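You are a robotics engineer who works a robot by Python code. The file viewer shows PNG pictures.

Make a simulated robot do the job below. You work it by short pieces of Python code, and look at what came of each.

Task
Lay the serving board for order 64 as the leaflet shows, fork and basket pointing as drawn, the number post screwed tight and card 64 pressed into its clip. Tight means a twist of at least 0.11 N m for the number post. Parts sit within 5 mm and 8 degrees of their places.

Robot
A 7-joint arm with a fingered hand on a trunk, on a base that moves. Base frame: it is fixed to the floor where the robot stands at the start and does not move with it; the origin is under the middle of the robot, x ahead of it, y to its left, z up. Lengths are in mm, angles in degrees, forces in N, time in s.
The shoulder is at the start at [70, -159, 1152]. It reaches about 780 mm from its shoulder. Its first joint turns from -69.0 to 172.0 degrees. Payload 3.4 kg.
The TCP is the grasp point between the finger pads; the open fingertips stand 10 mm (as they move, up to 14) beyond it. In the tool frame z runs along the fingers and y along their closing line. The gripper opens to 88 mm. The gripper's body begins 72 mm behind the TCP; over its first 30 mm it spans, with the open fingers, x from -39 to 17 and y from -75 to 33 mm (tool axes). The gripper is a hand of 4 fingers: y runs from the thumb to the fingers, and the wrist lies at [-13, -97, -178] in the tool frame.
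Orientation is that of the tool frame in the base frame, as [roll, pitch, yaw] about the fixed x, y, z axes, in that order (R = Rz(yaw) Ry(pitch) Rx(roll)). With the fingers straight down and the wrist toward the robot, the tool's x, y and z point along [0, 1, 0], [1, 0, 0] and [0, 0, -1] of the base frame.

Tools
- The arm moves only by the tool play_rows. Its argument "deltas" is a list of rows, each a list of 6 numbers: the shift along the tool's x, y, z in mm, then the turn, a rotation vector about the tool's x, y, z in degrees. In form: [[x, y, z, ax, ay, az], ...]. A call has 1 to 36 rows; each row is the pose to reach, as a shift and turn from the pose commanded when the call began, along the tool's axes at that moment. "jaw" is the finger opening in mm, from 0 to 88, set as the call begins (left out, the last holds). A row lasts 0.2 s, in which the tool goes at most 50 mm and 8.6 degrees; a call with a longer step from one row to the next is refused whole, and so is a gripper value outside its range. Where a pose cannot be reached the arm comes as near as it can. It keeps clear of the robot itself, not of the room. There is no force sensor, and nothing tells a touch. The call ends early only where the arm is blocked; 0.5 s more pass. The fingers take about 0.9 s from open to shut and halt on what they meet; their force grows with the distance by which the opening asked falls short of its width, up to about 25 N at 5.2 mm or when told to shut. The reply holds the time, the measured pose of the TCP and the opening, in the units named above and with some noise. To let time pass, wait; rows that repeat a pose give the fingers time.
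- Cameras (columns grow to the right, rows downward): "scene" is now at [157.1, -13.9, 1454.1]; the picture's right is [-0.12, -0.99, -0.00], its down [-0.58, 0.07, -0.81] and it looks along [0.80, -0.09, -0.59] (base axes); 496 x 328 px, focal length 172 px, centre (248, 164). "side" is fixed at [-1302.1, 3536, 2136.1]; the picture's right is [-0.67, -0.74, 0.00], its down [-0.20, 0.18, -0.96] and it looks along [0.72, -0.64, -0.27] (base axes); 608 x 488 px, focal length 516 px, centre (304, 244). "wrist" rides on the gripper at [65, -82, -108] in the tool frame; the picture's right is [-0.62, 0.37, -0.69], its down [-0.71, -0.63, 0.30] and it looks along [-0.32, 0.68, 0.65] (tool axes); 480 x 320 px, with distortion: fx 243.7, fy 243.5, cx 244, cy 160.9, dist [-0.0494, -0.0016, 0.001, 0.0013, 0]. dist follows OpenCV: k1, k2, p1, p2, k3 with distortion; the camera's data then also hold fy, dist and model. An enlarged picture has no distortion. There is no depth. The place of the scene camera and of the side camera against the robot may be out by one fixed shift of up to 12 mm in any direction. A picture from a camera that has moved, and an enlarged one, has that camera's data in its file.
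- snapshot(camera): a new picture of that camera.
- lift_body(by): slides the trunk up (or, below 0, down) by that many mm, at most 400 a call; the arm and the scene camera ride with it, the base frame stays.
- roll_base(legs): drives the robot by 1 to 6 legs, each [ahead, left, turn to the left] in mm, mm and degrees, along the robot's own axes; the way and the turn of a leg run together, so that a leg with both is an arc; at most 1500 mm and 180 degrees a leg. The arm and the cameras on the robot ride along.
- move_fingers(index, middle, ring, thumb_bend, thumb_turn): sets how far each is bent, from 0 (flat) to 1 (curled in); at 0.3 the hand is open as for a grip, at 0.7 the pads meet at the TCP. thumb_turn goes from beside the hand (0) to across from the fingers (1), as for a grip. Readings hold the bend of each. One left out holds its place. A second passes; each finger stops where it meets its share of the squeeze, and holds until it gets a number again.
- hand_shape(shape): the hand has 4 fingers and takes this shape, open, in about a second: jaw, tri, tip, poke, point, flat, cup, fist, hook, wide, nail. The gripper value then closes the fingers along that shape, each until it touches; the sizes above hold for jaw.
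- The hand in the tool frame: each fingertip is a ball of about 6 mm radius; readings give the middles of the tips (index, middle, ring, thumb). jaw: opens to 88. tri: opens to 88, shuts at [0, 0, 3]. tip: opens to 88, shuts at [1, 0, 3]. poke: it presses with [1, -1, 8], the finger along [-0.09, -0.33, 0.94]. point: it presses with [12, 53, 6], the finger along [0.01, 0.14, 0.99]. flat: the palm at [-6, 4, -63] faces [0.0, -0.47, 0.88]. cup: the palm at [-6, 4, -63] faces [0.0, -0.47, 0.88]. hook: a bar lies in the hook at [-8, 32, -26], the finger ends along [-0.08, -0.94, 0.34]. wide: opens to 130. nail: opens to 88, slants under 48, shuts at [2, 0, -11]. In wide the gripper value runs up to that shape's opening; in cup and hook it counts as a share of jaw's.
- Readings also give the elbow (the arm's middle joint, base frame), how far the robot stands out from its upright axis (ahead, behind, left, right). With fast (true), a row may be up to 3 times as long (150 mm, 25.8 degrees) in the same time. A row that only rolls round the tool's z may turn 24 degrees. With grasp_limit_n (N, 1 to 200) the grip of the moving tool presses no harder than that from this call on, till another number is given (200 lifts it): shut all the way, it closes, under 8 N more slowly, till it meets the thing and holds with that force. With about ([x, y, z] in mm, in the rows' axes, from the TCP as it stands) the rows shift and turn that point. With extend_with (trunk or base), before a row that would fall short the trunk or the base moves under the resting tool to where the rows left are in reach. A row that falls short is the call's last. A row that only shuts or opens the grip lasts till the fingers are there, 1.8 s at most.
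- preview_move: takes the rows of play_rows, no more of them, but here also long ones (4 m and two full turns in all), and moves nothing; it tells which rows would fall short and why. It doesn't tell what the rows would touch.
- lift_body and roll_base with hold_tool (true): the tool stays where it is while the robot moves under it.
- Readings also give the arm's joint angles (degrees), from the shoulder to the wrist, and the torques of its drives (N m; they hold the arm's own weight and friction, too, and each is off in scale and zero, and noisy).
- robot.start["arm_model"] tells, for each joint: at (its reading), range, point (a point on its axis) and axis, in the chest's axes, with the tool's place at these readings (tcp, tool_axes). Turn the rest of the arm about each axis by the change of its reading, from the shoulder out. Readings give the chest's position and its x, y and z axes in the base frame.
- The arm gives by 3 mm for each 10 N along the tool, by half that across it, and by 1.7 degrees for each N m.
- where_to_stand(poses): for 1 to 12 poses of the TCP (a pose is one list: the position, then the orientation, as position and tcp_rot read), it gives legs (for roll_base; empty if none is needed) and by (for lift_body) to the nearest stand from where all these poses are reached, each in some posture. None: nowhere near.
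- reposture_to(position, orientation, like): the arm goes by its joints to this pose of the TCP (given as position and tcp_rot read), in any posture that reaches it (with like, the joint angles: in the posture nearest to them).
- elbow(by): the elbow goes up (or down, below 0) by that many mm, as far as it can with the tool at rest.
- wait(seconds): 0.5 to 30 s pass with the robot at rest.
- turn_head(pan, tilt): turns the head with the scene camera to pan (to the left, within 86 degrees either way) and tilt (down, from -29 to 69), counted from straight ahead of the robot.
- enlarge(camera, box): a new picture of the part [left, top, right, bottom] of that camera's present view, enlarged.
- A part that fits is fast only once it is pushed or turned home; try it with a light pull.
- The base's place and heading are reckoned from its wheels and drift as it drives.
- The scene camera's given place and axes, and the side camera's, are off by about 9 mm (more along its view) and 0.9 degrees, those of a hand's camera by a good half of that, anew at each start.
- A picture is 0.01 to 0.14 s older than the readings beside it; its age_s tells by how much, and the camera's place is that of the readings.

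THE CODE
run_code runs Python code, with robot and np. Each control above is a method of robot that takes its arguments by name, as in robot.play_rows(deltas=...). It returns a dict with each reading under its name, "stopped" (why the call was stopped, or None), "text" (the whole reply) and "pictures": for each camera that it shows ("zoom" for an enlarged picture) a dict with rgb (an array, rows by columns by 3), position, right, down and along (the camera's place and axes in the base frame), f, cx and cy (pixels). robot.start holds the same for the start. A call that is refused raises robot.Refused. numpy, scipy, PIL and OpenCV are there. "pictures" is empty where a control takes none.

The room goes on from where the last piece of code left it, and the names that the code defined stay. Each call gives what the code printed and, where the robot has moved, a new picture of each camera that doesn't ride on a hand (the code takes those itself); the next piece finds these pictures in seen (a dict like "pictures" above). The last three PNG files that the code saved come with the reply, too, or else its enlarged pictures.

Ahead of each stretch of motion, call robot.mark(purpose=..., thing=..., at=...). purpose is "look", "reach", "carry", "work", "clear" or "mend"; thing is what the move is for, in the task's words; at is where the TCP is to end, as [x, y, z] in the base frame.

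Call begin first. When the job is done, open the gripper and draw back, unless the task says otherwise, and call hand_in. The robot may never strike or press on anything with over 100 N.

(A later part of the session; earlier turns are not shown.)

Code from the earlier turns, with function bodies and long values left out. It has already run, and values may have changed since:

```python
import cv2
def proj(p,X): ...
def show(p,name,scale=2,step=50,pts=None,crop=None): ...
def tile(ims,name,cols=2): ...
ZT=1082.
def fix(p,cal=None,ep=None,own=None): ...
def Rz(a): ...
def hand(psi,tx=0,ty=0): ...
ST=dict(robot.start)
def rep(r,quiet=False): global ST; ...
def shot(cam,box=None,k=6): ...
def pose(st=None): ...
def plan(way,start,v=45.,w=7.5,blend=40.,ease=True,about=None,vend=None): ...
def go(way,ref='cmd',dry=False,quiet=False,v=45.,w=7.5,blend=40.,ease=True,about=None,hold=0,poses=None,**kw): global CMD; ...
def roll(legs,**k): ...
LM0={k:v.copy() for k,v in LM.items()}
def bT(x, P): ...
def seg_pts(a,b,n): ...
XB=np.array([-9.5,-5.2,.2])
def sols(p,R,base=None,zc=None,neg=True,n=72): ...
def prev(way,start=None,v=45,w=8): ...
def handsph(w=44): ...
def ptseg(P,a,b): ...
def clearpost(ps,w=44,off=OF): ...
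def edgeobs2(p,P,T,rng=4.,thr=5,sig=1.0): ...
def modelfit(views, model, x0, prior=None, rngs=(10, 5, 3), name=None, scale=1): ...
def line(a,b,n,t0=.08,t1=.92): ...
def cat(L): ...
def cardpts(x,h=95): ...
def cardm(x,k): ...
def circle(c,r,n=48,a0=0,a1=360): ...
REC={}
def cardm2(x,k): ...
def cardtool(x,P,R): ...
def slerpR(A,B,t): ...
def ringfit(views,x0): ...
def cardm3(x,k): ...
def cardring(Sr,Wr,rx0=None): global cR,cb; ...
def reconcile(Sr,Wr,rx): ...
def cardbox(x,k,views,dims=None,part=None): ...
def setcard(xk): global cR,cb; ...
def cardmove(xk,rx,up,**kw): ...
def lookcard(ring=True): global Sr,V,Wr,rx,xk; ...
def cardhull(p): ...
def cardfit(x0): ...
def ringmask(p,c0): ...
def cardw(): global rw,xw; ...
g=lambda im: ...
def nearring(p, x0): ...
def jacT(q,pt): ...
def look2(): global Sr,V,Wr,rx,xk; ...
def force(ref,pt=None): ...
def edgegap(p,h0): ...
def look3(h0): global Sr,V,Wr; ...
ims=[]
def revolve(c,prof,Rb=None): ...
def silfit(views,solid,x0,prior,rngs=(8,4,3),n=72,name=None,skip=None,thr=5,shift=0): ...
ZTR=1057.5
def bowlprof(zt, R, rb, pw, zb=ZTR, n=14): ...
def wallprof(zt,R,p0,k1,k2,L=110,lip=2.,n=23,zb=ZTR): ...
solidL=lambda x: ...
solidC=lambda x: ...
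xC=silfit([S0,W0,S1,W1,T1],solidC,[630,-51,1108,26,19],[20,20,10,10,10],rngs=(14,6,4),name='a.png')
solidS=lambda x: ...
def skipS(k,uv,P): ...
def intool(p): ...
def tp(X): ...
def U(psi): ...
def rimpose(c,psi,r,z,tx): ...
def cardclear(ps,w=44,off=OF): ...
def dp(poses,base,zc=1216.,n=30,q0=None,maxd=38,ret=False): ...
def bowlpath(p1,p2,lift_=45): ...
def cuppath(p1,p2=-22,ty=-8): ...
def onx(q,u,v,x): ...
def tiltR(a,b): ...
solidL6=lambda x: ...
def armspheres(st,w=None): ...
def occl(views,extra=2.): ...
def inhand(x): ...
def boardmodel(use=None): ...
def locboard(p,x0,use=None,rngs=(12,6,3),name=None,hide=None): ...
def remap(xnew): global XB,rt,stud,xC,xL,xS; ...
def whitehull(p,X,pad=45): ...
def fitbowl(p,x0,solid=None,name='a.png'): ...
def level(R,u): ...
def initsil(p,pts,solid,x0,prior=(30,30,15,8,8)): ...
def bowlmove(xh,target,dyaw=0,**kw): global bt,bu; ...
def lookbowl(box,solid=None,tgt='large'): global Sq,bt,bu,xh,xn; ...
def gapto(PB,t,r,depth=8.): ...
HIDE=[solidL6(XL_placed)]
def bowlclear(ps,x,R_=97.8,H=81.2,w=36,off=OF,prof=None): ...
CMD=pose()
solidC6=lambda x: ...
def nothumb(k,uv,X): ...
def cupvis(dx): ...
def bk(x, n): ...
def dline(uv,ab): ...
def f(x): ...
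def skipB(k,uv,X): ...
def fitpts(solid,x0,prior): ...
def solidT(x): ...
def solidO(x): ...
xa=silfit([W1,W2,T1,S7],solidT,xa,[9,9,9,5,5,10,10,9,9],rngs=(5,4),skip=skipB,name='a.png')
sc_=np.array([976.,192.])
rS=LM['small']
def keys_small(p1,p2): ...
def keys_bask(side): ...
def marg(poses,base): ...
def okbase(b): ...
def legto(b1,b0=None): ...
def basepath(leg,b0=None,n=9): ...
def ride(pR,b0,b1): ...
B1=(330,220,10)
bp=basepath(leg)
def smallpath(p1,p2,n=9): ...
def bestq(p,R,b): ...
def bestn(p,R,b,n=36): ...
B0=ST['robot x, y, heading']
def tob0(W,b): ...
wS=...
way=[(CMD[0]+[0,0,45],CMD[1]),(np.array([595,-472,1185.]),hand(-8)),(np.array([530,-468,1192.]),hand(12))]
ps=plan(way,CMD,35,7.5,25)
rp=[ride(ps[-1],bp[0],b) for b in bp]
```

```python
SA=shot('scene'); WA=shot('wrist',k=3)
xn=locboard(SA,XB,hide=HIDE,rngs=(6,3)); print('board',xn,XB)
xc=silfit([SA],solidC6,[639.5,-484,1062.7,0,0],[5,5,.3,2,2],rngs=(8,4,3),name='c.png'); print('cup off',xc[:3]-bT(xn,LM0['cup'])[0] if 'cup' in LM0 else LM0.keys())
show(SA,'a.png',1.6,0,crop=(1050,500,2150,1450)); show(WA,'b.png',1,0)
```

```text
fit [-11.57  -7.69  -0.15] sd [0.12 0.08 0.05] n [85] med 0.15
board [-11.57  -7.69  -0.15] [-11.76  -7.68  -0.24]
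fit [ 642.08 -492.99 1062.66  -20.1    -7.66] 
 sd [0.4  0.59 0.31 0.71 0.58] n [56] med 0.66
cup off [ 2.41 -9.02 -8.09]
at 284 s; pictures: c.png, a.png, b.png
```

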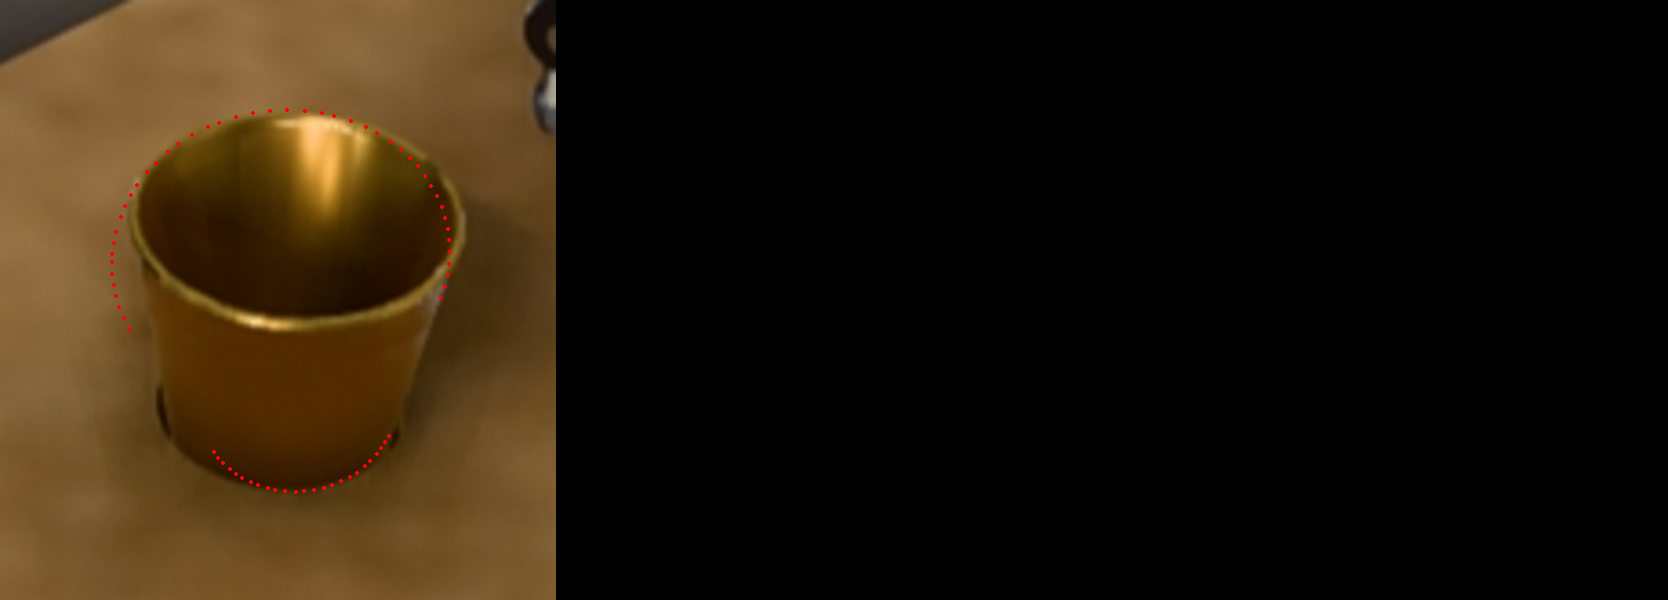

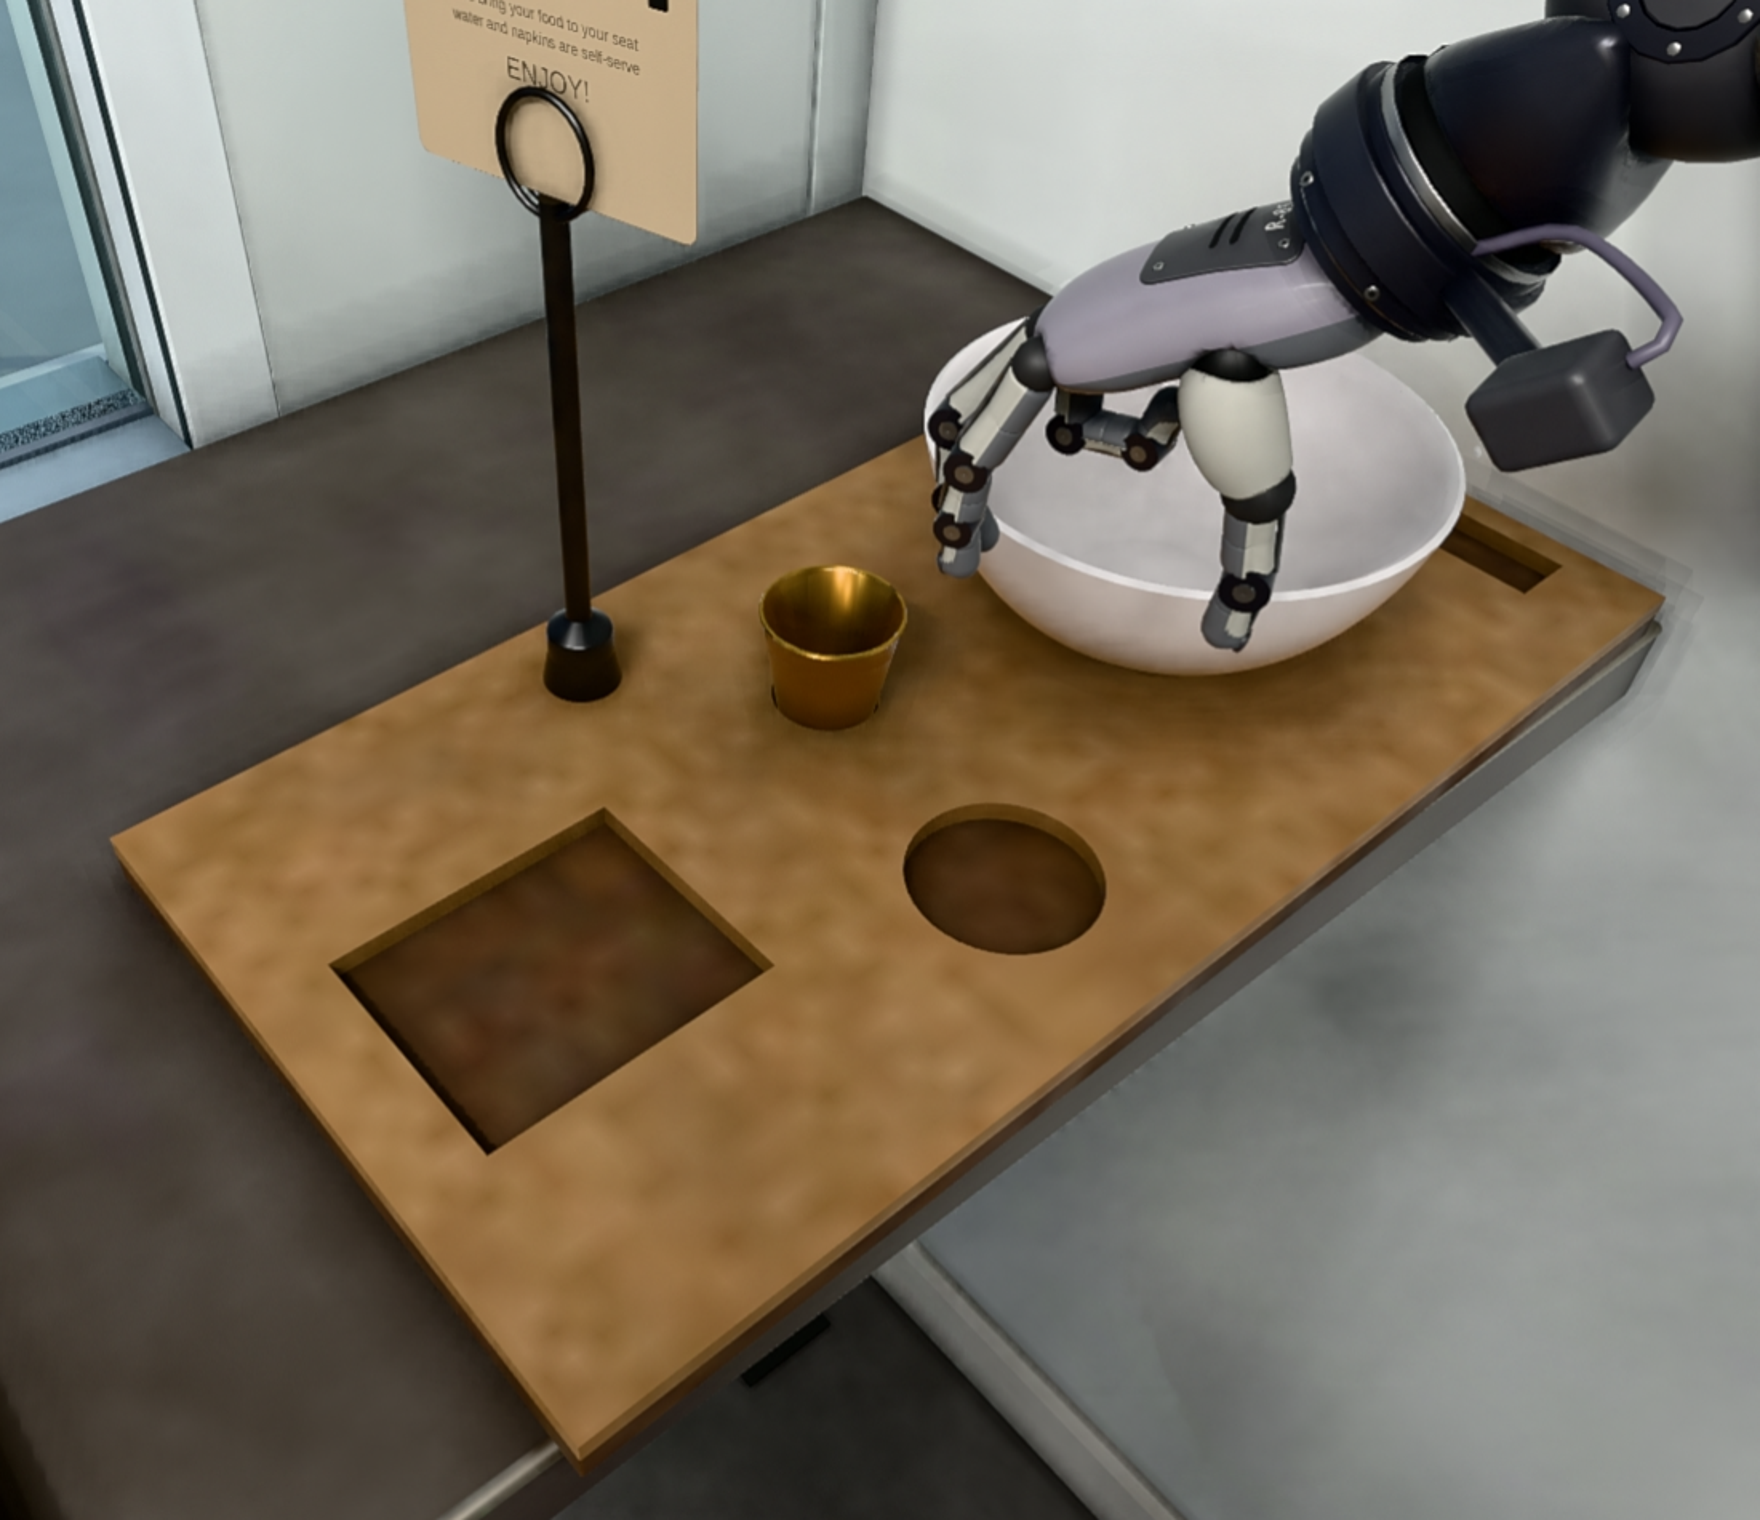

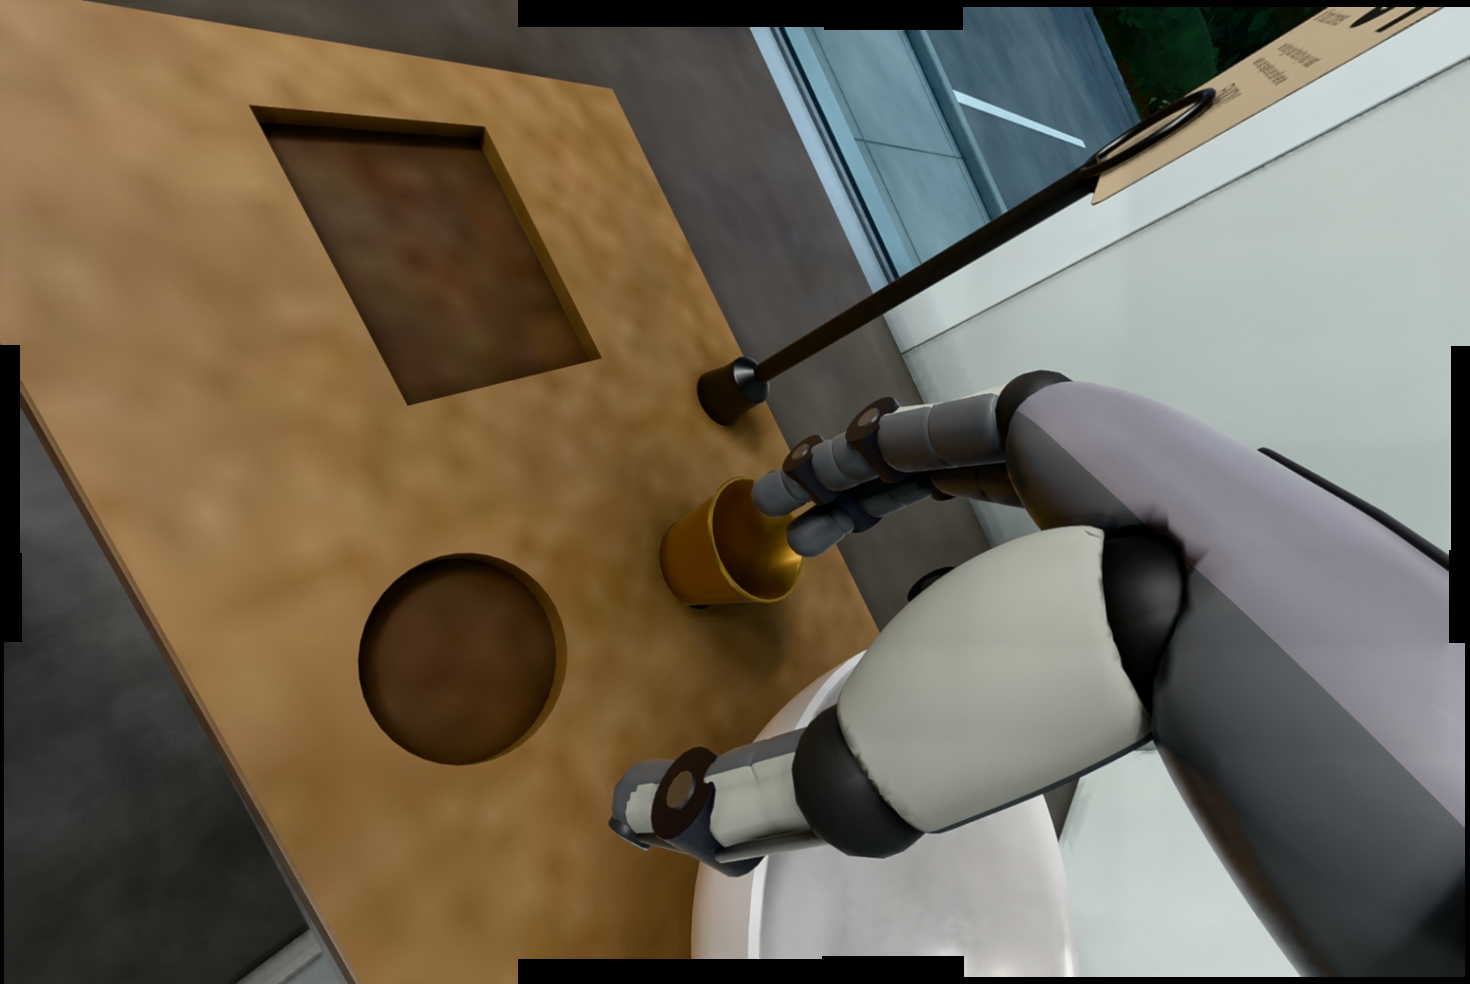

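```python
print(xC); t=bT(xn,LM0['cup'])[0]
P=solidC6([t[0],t[1],1062.7,0,0]); zt_=P[:,2].max(); Rr=np.linalg.norm(P[:,:2]-t[:2],axis=1).max(); print(zt_,Rr)
A=np.linspace(0,2*np.pi,40,endpoint=False); rimP=np.c_[t[0]+(Rr-1)*np.cos(A),t[1]+(Rr-1)*np.sin(A),np.full(40,zt_-1)]; recP=np.c_[t[0]+REC['cup']*np.cos(A),t[1]+REC['cup']*np.sin(A),np.full(40,ZT)] if 'cup' in REC else rimP
ims=[]
for p in(SA,WA):
    uv=proj(fix(p),np.vstack([rimP,recP])); a=(uv.min(0)-25).astype(int); b=(uv.max(0)+25).astype(int); ims.append(show(p,None,700/max(b-a),0,pts=uv,crop=(*a,*b)))
tile(ims,'a.png',2)
```

```text
[ 628.76  -55.44 1109.43   26.18   16.43]
1114.6308795789516 26.178345810625075
Traceback (most recent call last):
  File "code188", line 4, in <module>
    A=np.linspace(0,2*np.pi,40,endpoint=False); rimP=np.c_[t[0]+(Rr-1)*np.cos(A),t[1]+(Rr-1)*np.sin(A),np.full(40,zt_-1)]; recP=np.c_[t[0]+REC['cup']*np.cos(A),t[1]+REC['cup']*np.sin(A),np.full(40,ZT)] if 'cup' in REC else rimP
                                                                                                                                           ~~~~~~~~~~^~~~~~~~~~
ValueError: operands could not be broadcast together with shapes (3,) (40,)
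at 284 s; pictures: none, as the robot has not moved
```

```python
print(REC)
ims=[]
for p in(SA,WA):
    uv=proj(fix(p),rimP); a=(uv.min(0)-60).astype(int); b=(uv.max(0)+60).astype(int); ims.append(show(p,None,700/max(b-a),0,pts=uv,crop=(*a,*b)))
tile(ims,'a.png',2)
```

```text
{'large': array([ 585.36, -618.87,   53.55]), 'small': array([ 540.42, -451.11,   33.71]), 'cup': array([ 641.65, -481.32,   20.21])}
at 284 s; pictures: a.png
```

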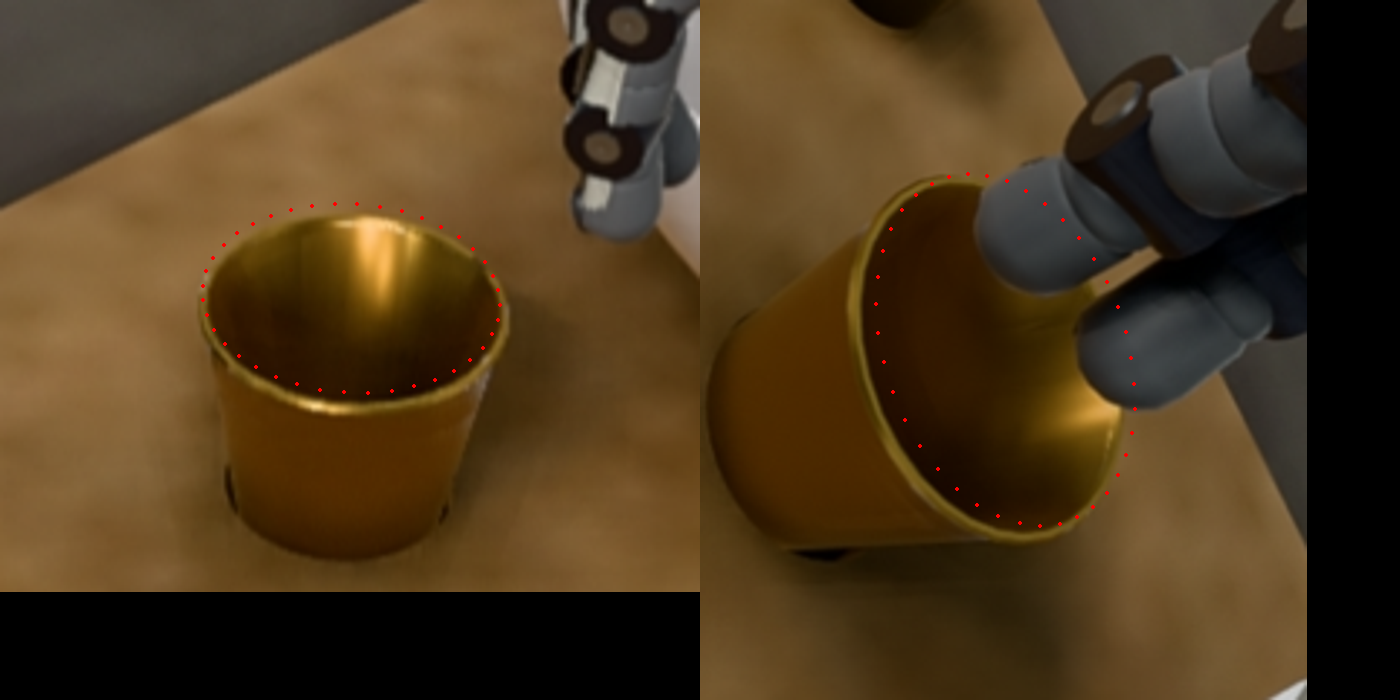

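```python
leg=legto(B1); robot.mark(purpose='reach',thing='small bowl',at=[842,37,1192])
roll([leg]); 
r=robot.hand_shape(shape='wide'); rep(r); CMD=pose()
```

```text
{'time': 286.2, 'position': [844.7, 35.2, 1191.2], 'tcp_rot': [-179.8, -0.1, 142.2], 'width': 65.6, 'bend': [0.4, 0.41, 0.95, 0.41, 0.99], 'fingertips': [[6.6, 37.2, 4.3], [-7.0, 38.0, 3.8], [-21.3, -6.2, -47.0], [0.7, -38.8, 3.1]], 'joint angles': [142.0, 74.4, 57.1, 99.3, -62.2, -70.6, -19.9], 'joint torques': [5.72, -8.67, 6.02, -1.05, 0.17, 0.29, -0.07], 'elbow': [543.3, -173.6, 1285.4], 'chest position': [333.7, 214.6, 1216.2], 'robot x, y, heading': [334.7, 216.5, 9.8]}
{'time': 287.1, 'position': [845.4, 35.5, 1190.8], 'tcp_rot': [-179.9, -0.1, 142.2], 'width': 127.3, 'bend': [0.13, 0.16, 0.19, 0.0, 1.0], 'fingertips': [[5.2, 70.2, -12.6], [-9.4, 68.5, -10.6], [-23.3, 63.0, -9.9], [0.0, -70.0, -11.7]], 'joint angles': [142.0, 74.4, 57.1, 99.3, -62.2, -70.6, -19.9], 'joint torques': [5.62, -9.1, 6.13, -0.83, 0.18, 0.38, 0.0], 'elbow': [545.0, -173.4, 1283.9], 'chest position': [335.2, 214.0, 1217.4], 'robot x, y, heading': [334.7, 216.6, 9.8]}
at 287 s; pictures: scene, side
```

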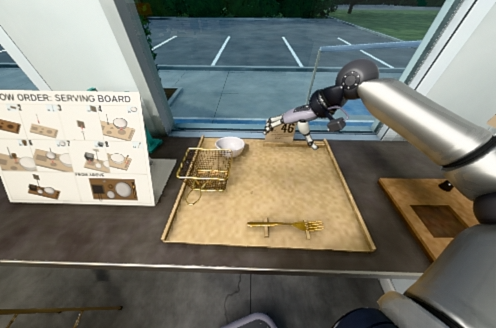

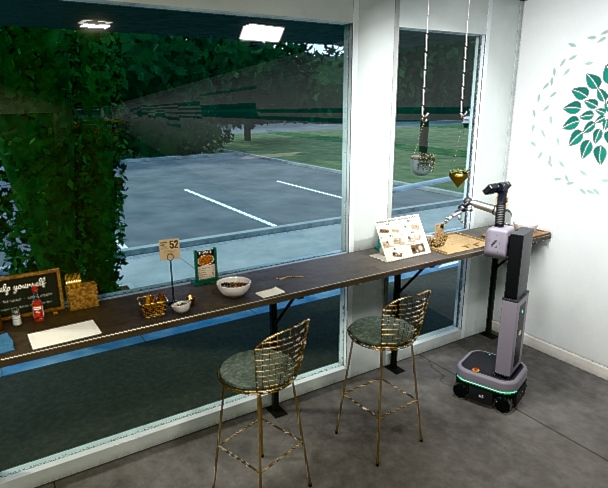

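```python
SB=shot('scene'); WB=shot('wrist',k=3)
show(SB,'a.png',1.5,100,crop=(900,700,2100,1560)); show(WB,'b.png',1,100); show(SB,'c.png',1.8,0,crop=(0,520,1000,1280))
```

```text
at 287 s; pictures: a.png, b.png, c.png
```

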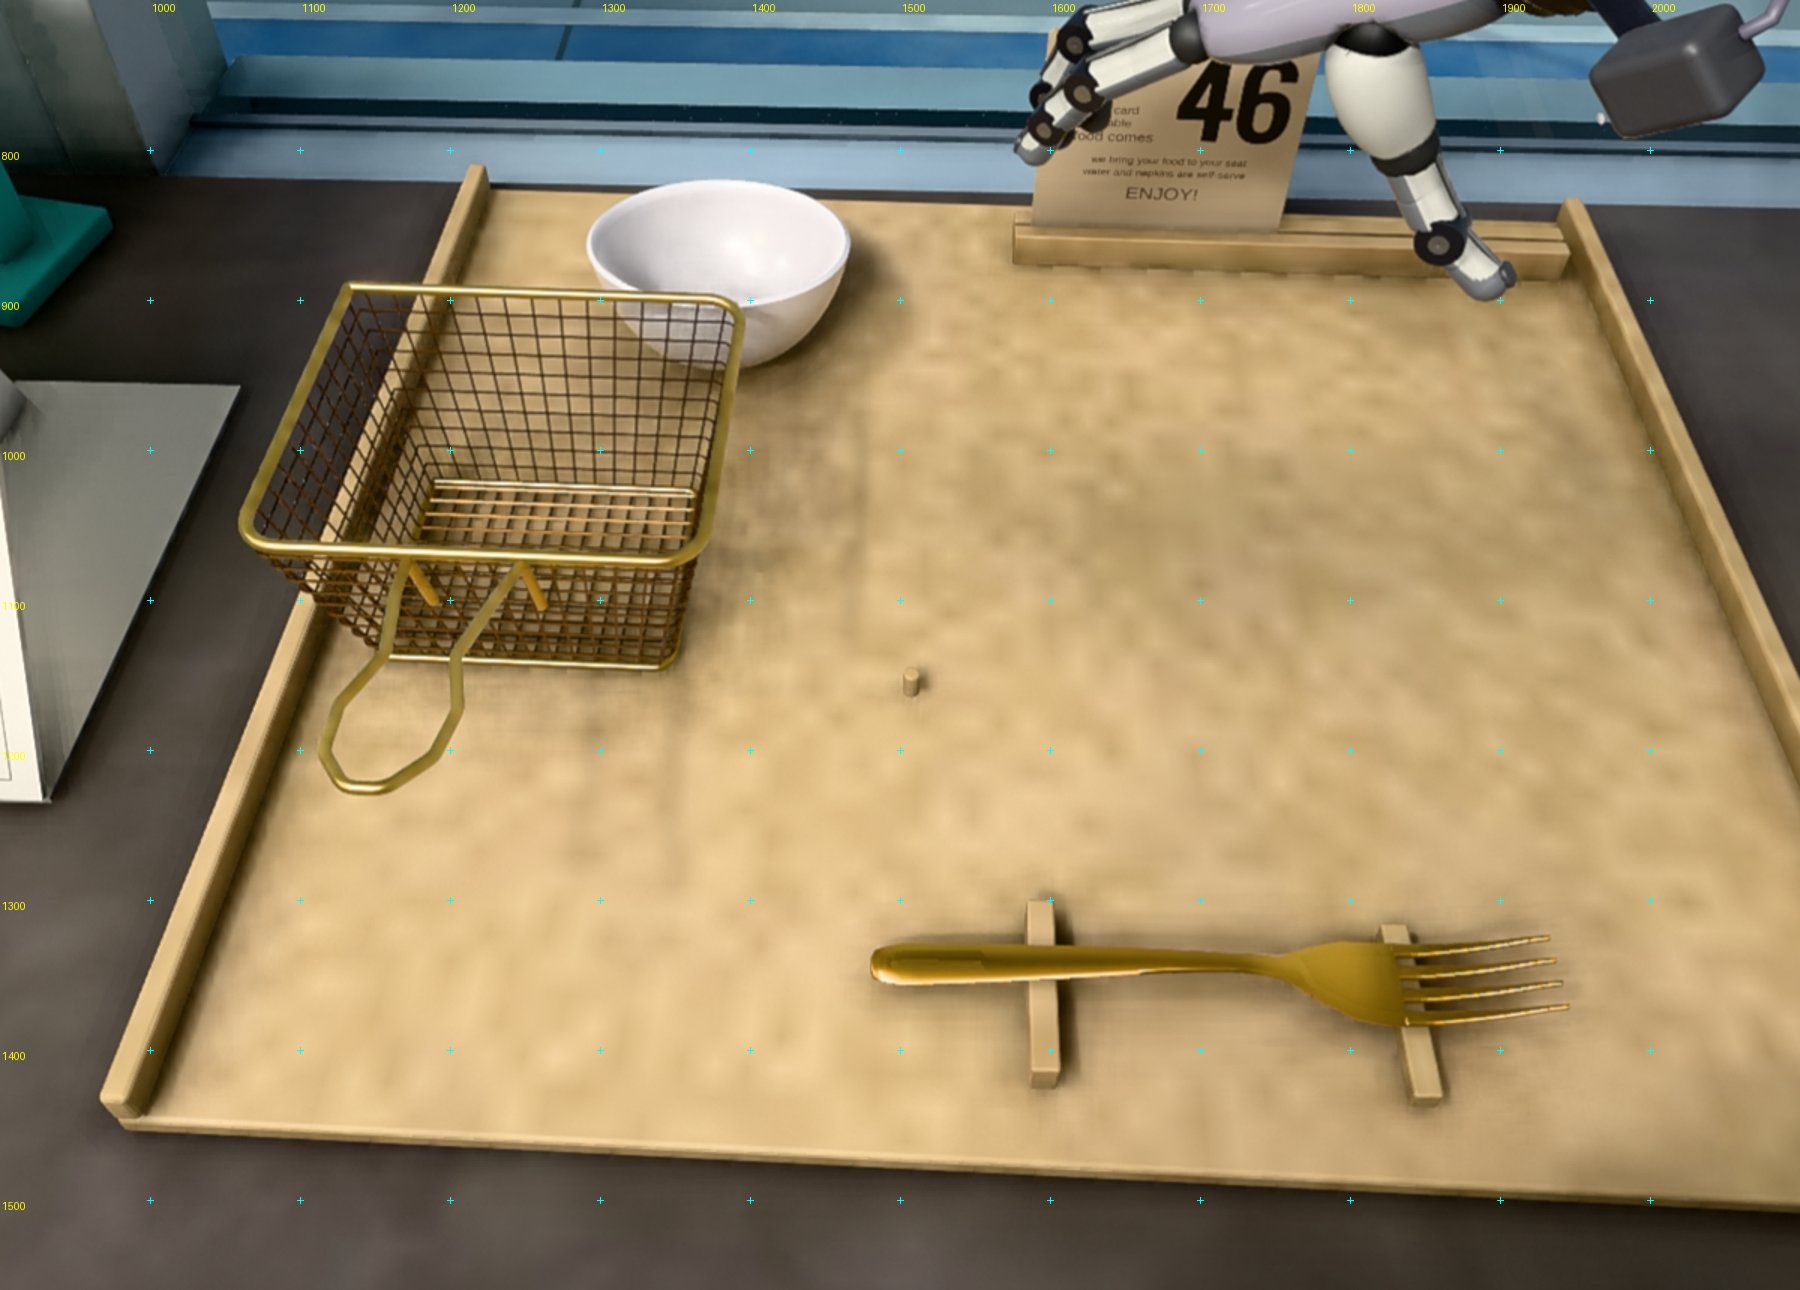

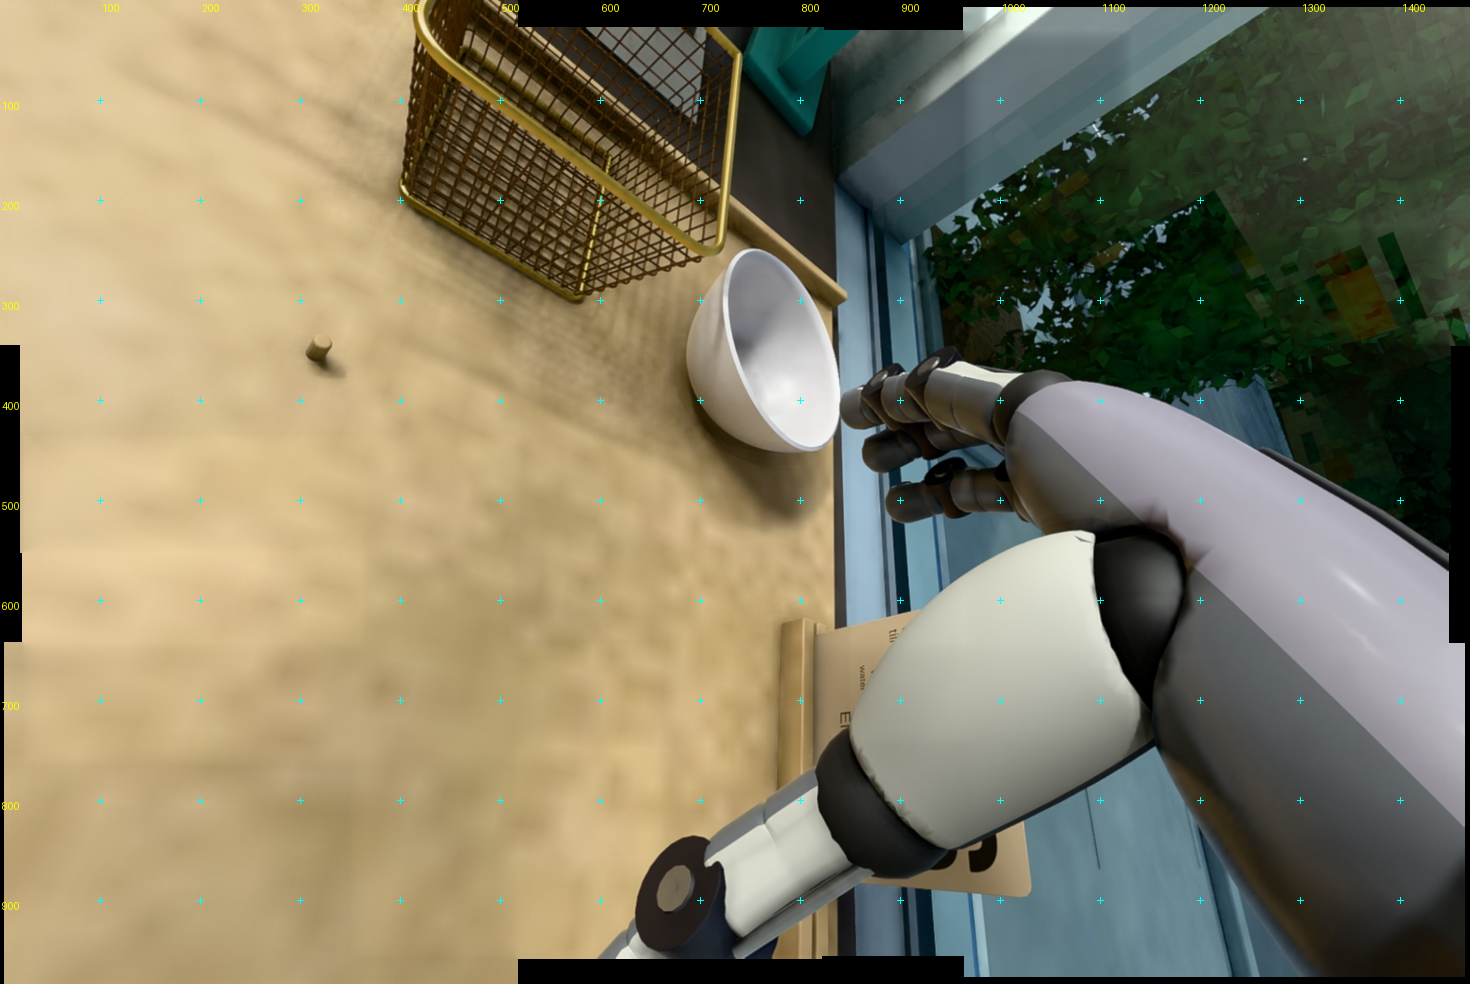

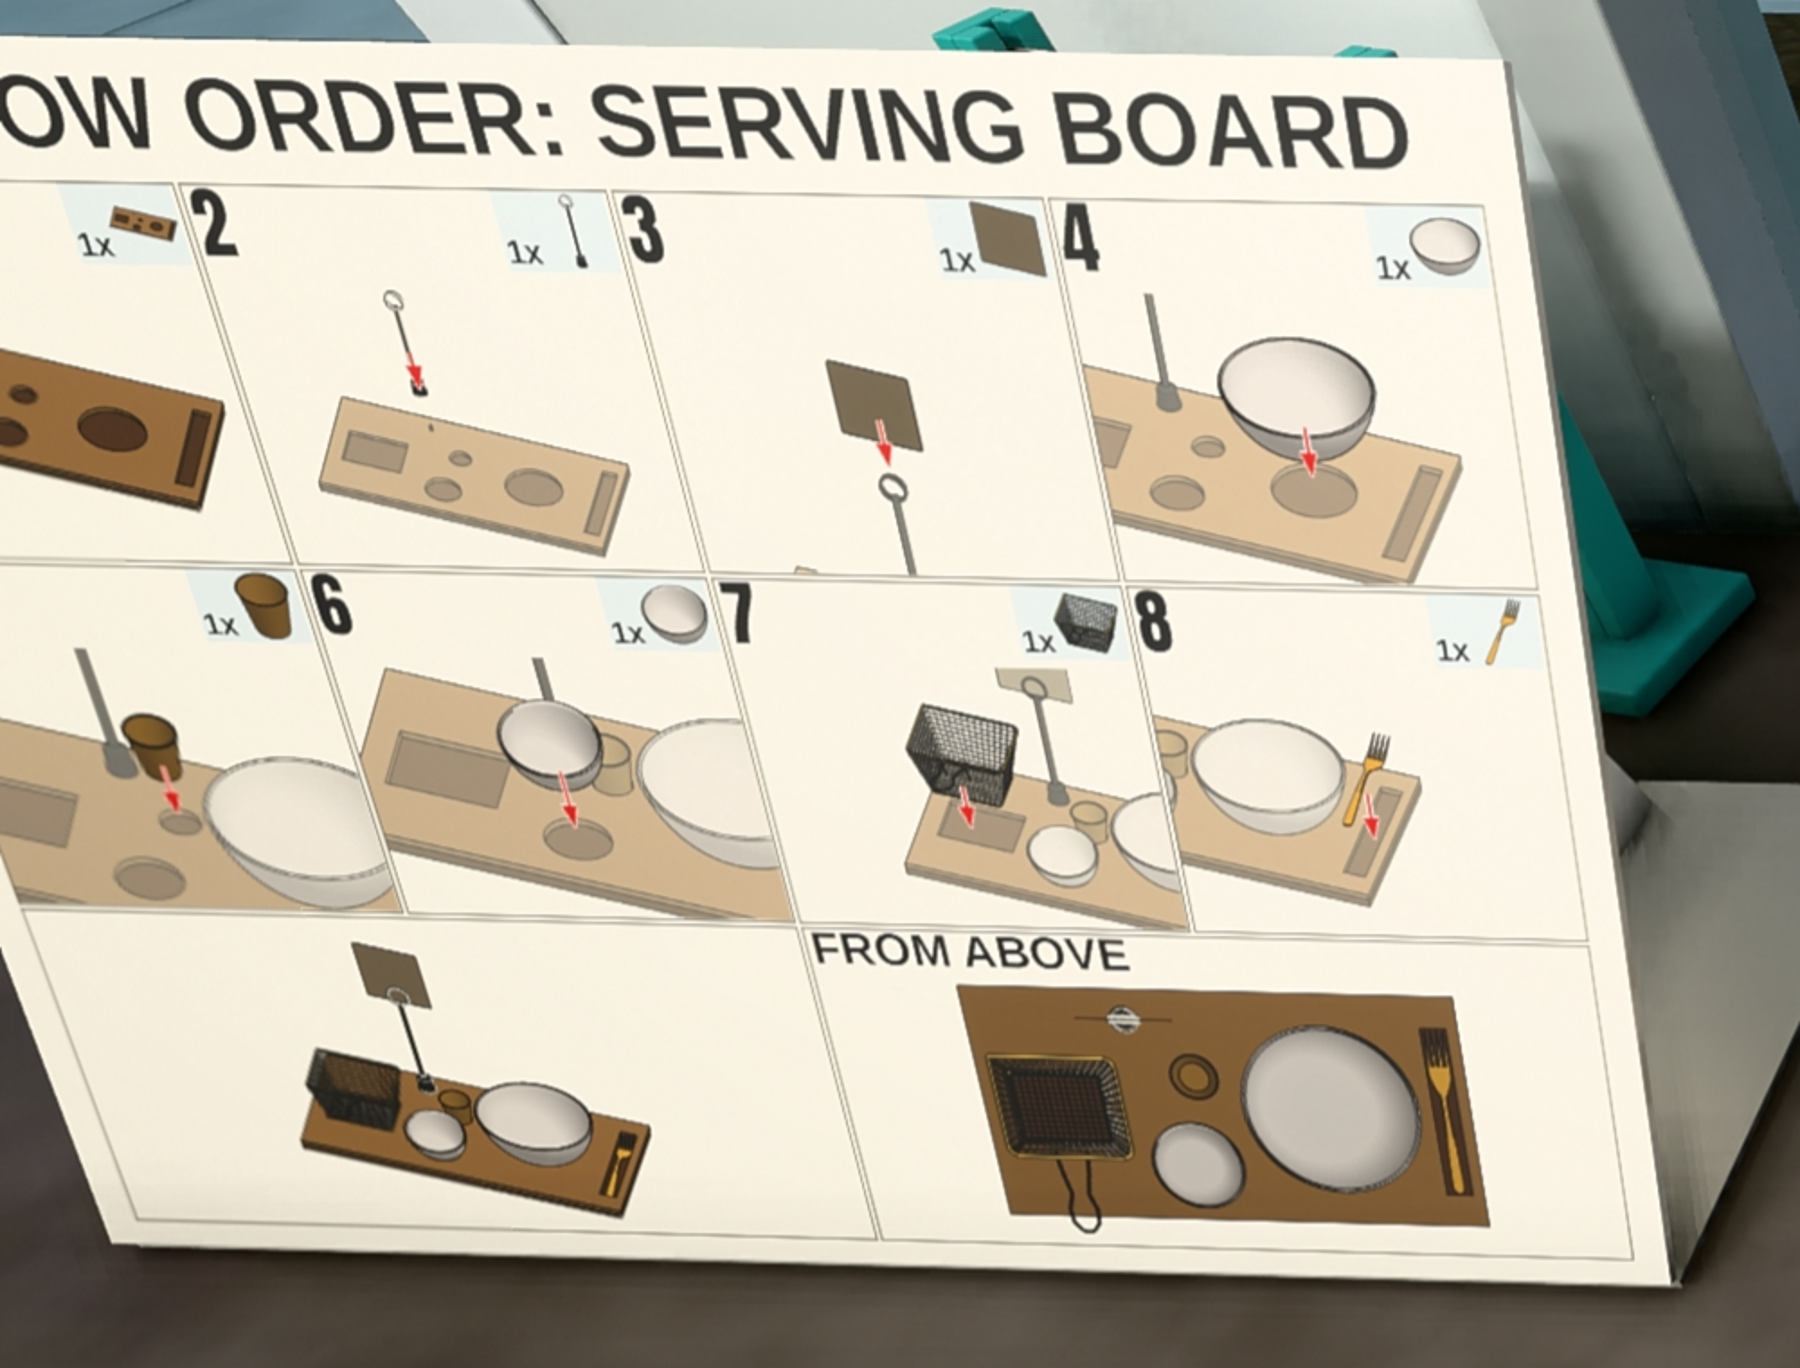

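```python
ims=[]
for p in(SB,WB):
    uv=proj(fix(p),solidT(xa)); h=cv2.convexHull(uv.astype(np.float32))[:,0]; a=(uv.min(0)-40).astype(int); b=(uv.max(0)+40).astype(int); ims.append(show(p,None,900/max(b-a),20,pts=h,crop=(*a,*b)))
tile(ims,'a.png',2)
```

```text
at 287 s; pictures: a.png
```

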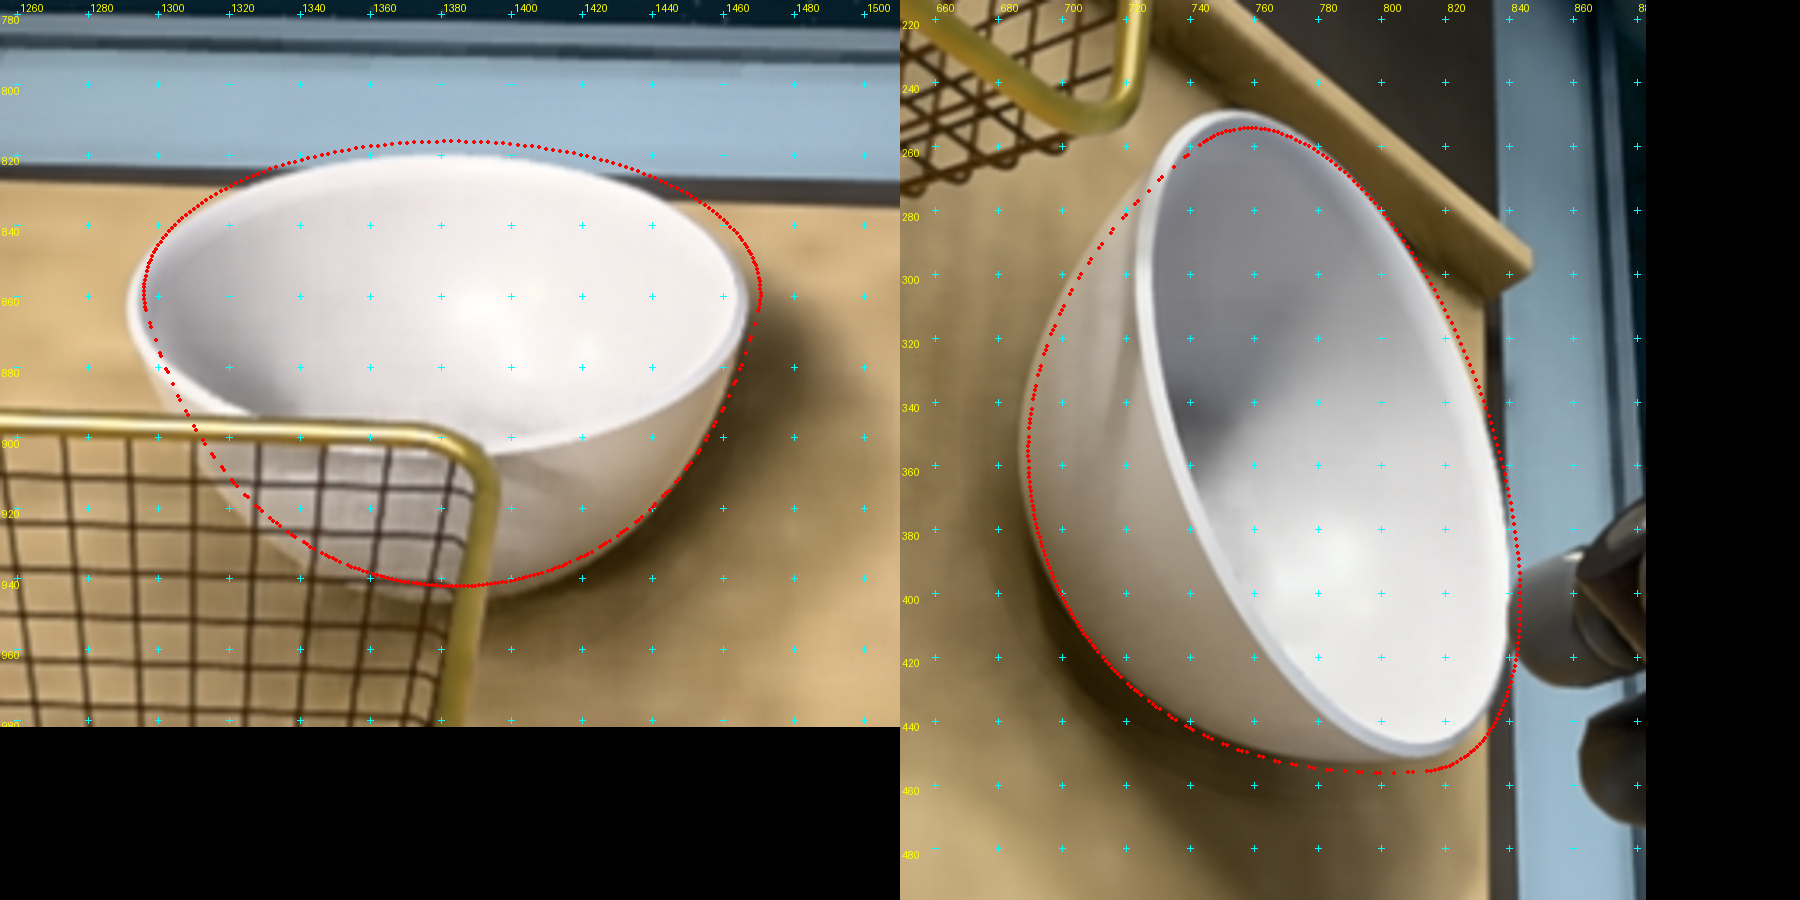

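```python
def skipS2(k,uv,X): return (k==0 and uv[0]<1400 and uv[1]>885) or (k==1 and uv[0]>835 and 380<uv[1]<420)
xa2=silfit([SB,WB],solidT,xa+[-3,3,-1,0,0,0,0,0,0],[10,10,5,3,8,15,15,4,4],rngs=(7,4,3),skip=skipS2,name='a.png')
rc=np.r_[xa2[:2],ZTR]+tiltR(*xa2[7:9])@[0,0,xa2[2]-ZTR]; print('rim centre',rc)
def rimm(x,k):
    P,T=circle([0,0,0],x[3]); Rt=tiltR(x[4],x[5]); return P@Rt.T+x[:3],T@Rt.T
ims=[]
xr=np.r_[rc-[0,0,1],xa2[3]-1.2,xa2[7:9]]
for p in(SB,WB):
    uv=proj(fix(p),rimm(xr,0)[0]); a=(uv.min(0)-40).astype(int); b=(uv.max(0)+50).astype(int); ims.append(show(p,None,900/max(b-a),20,pts=uv,crop=(*a,*b)))
tile(ims,'b.png',2)
```

```text
fit [ 965.63  198.35 1108.41   51.5     8.95   26.89   31.23    4.02    9.64] 
 sd [0.28 0.17 0.25 0.1  1.74 8.92 9.93 0.23 0.31] n [56, 59] med 0.23
rim centre [ 974.15  194.8  1107.57]
at 287 s; pictures: a.png, b.png
```

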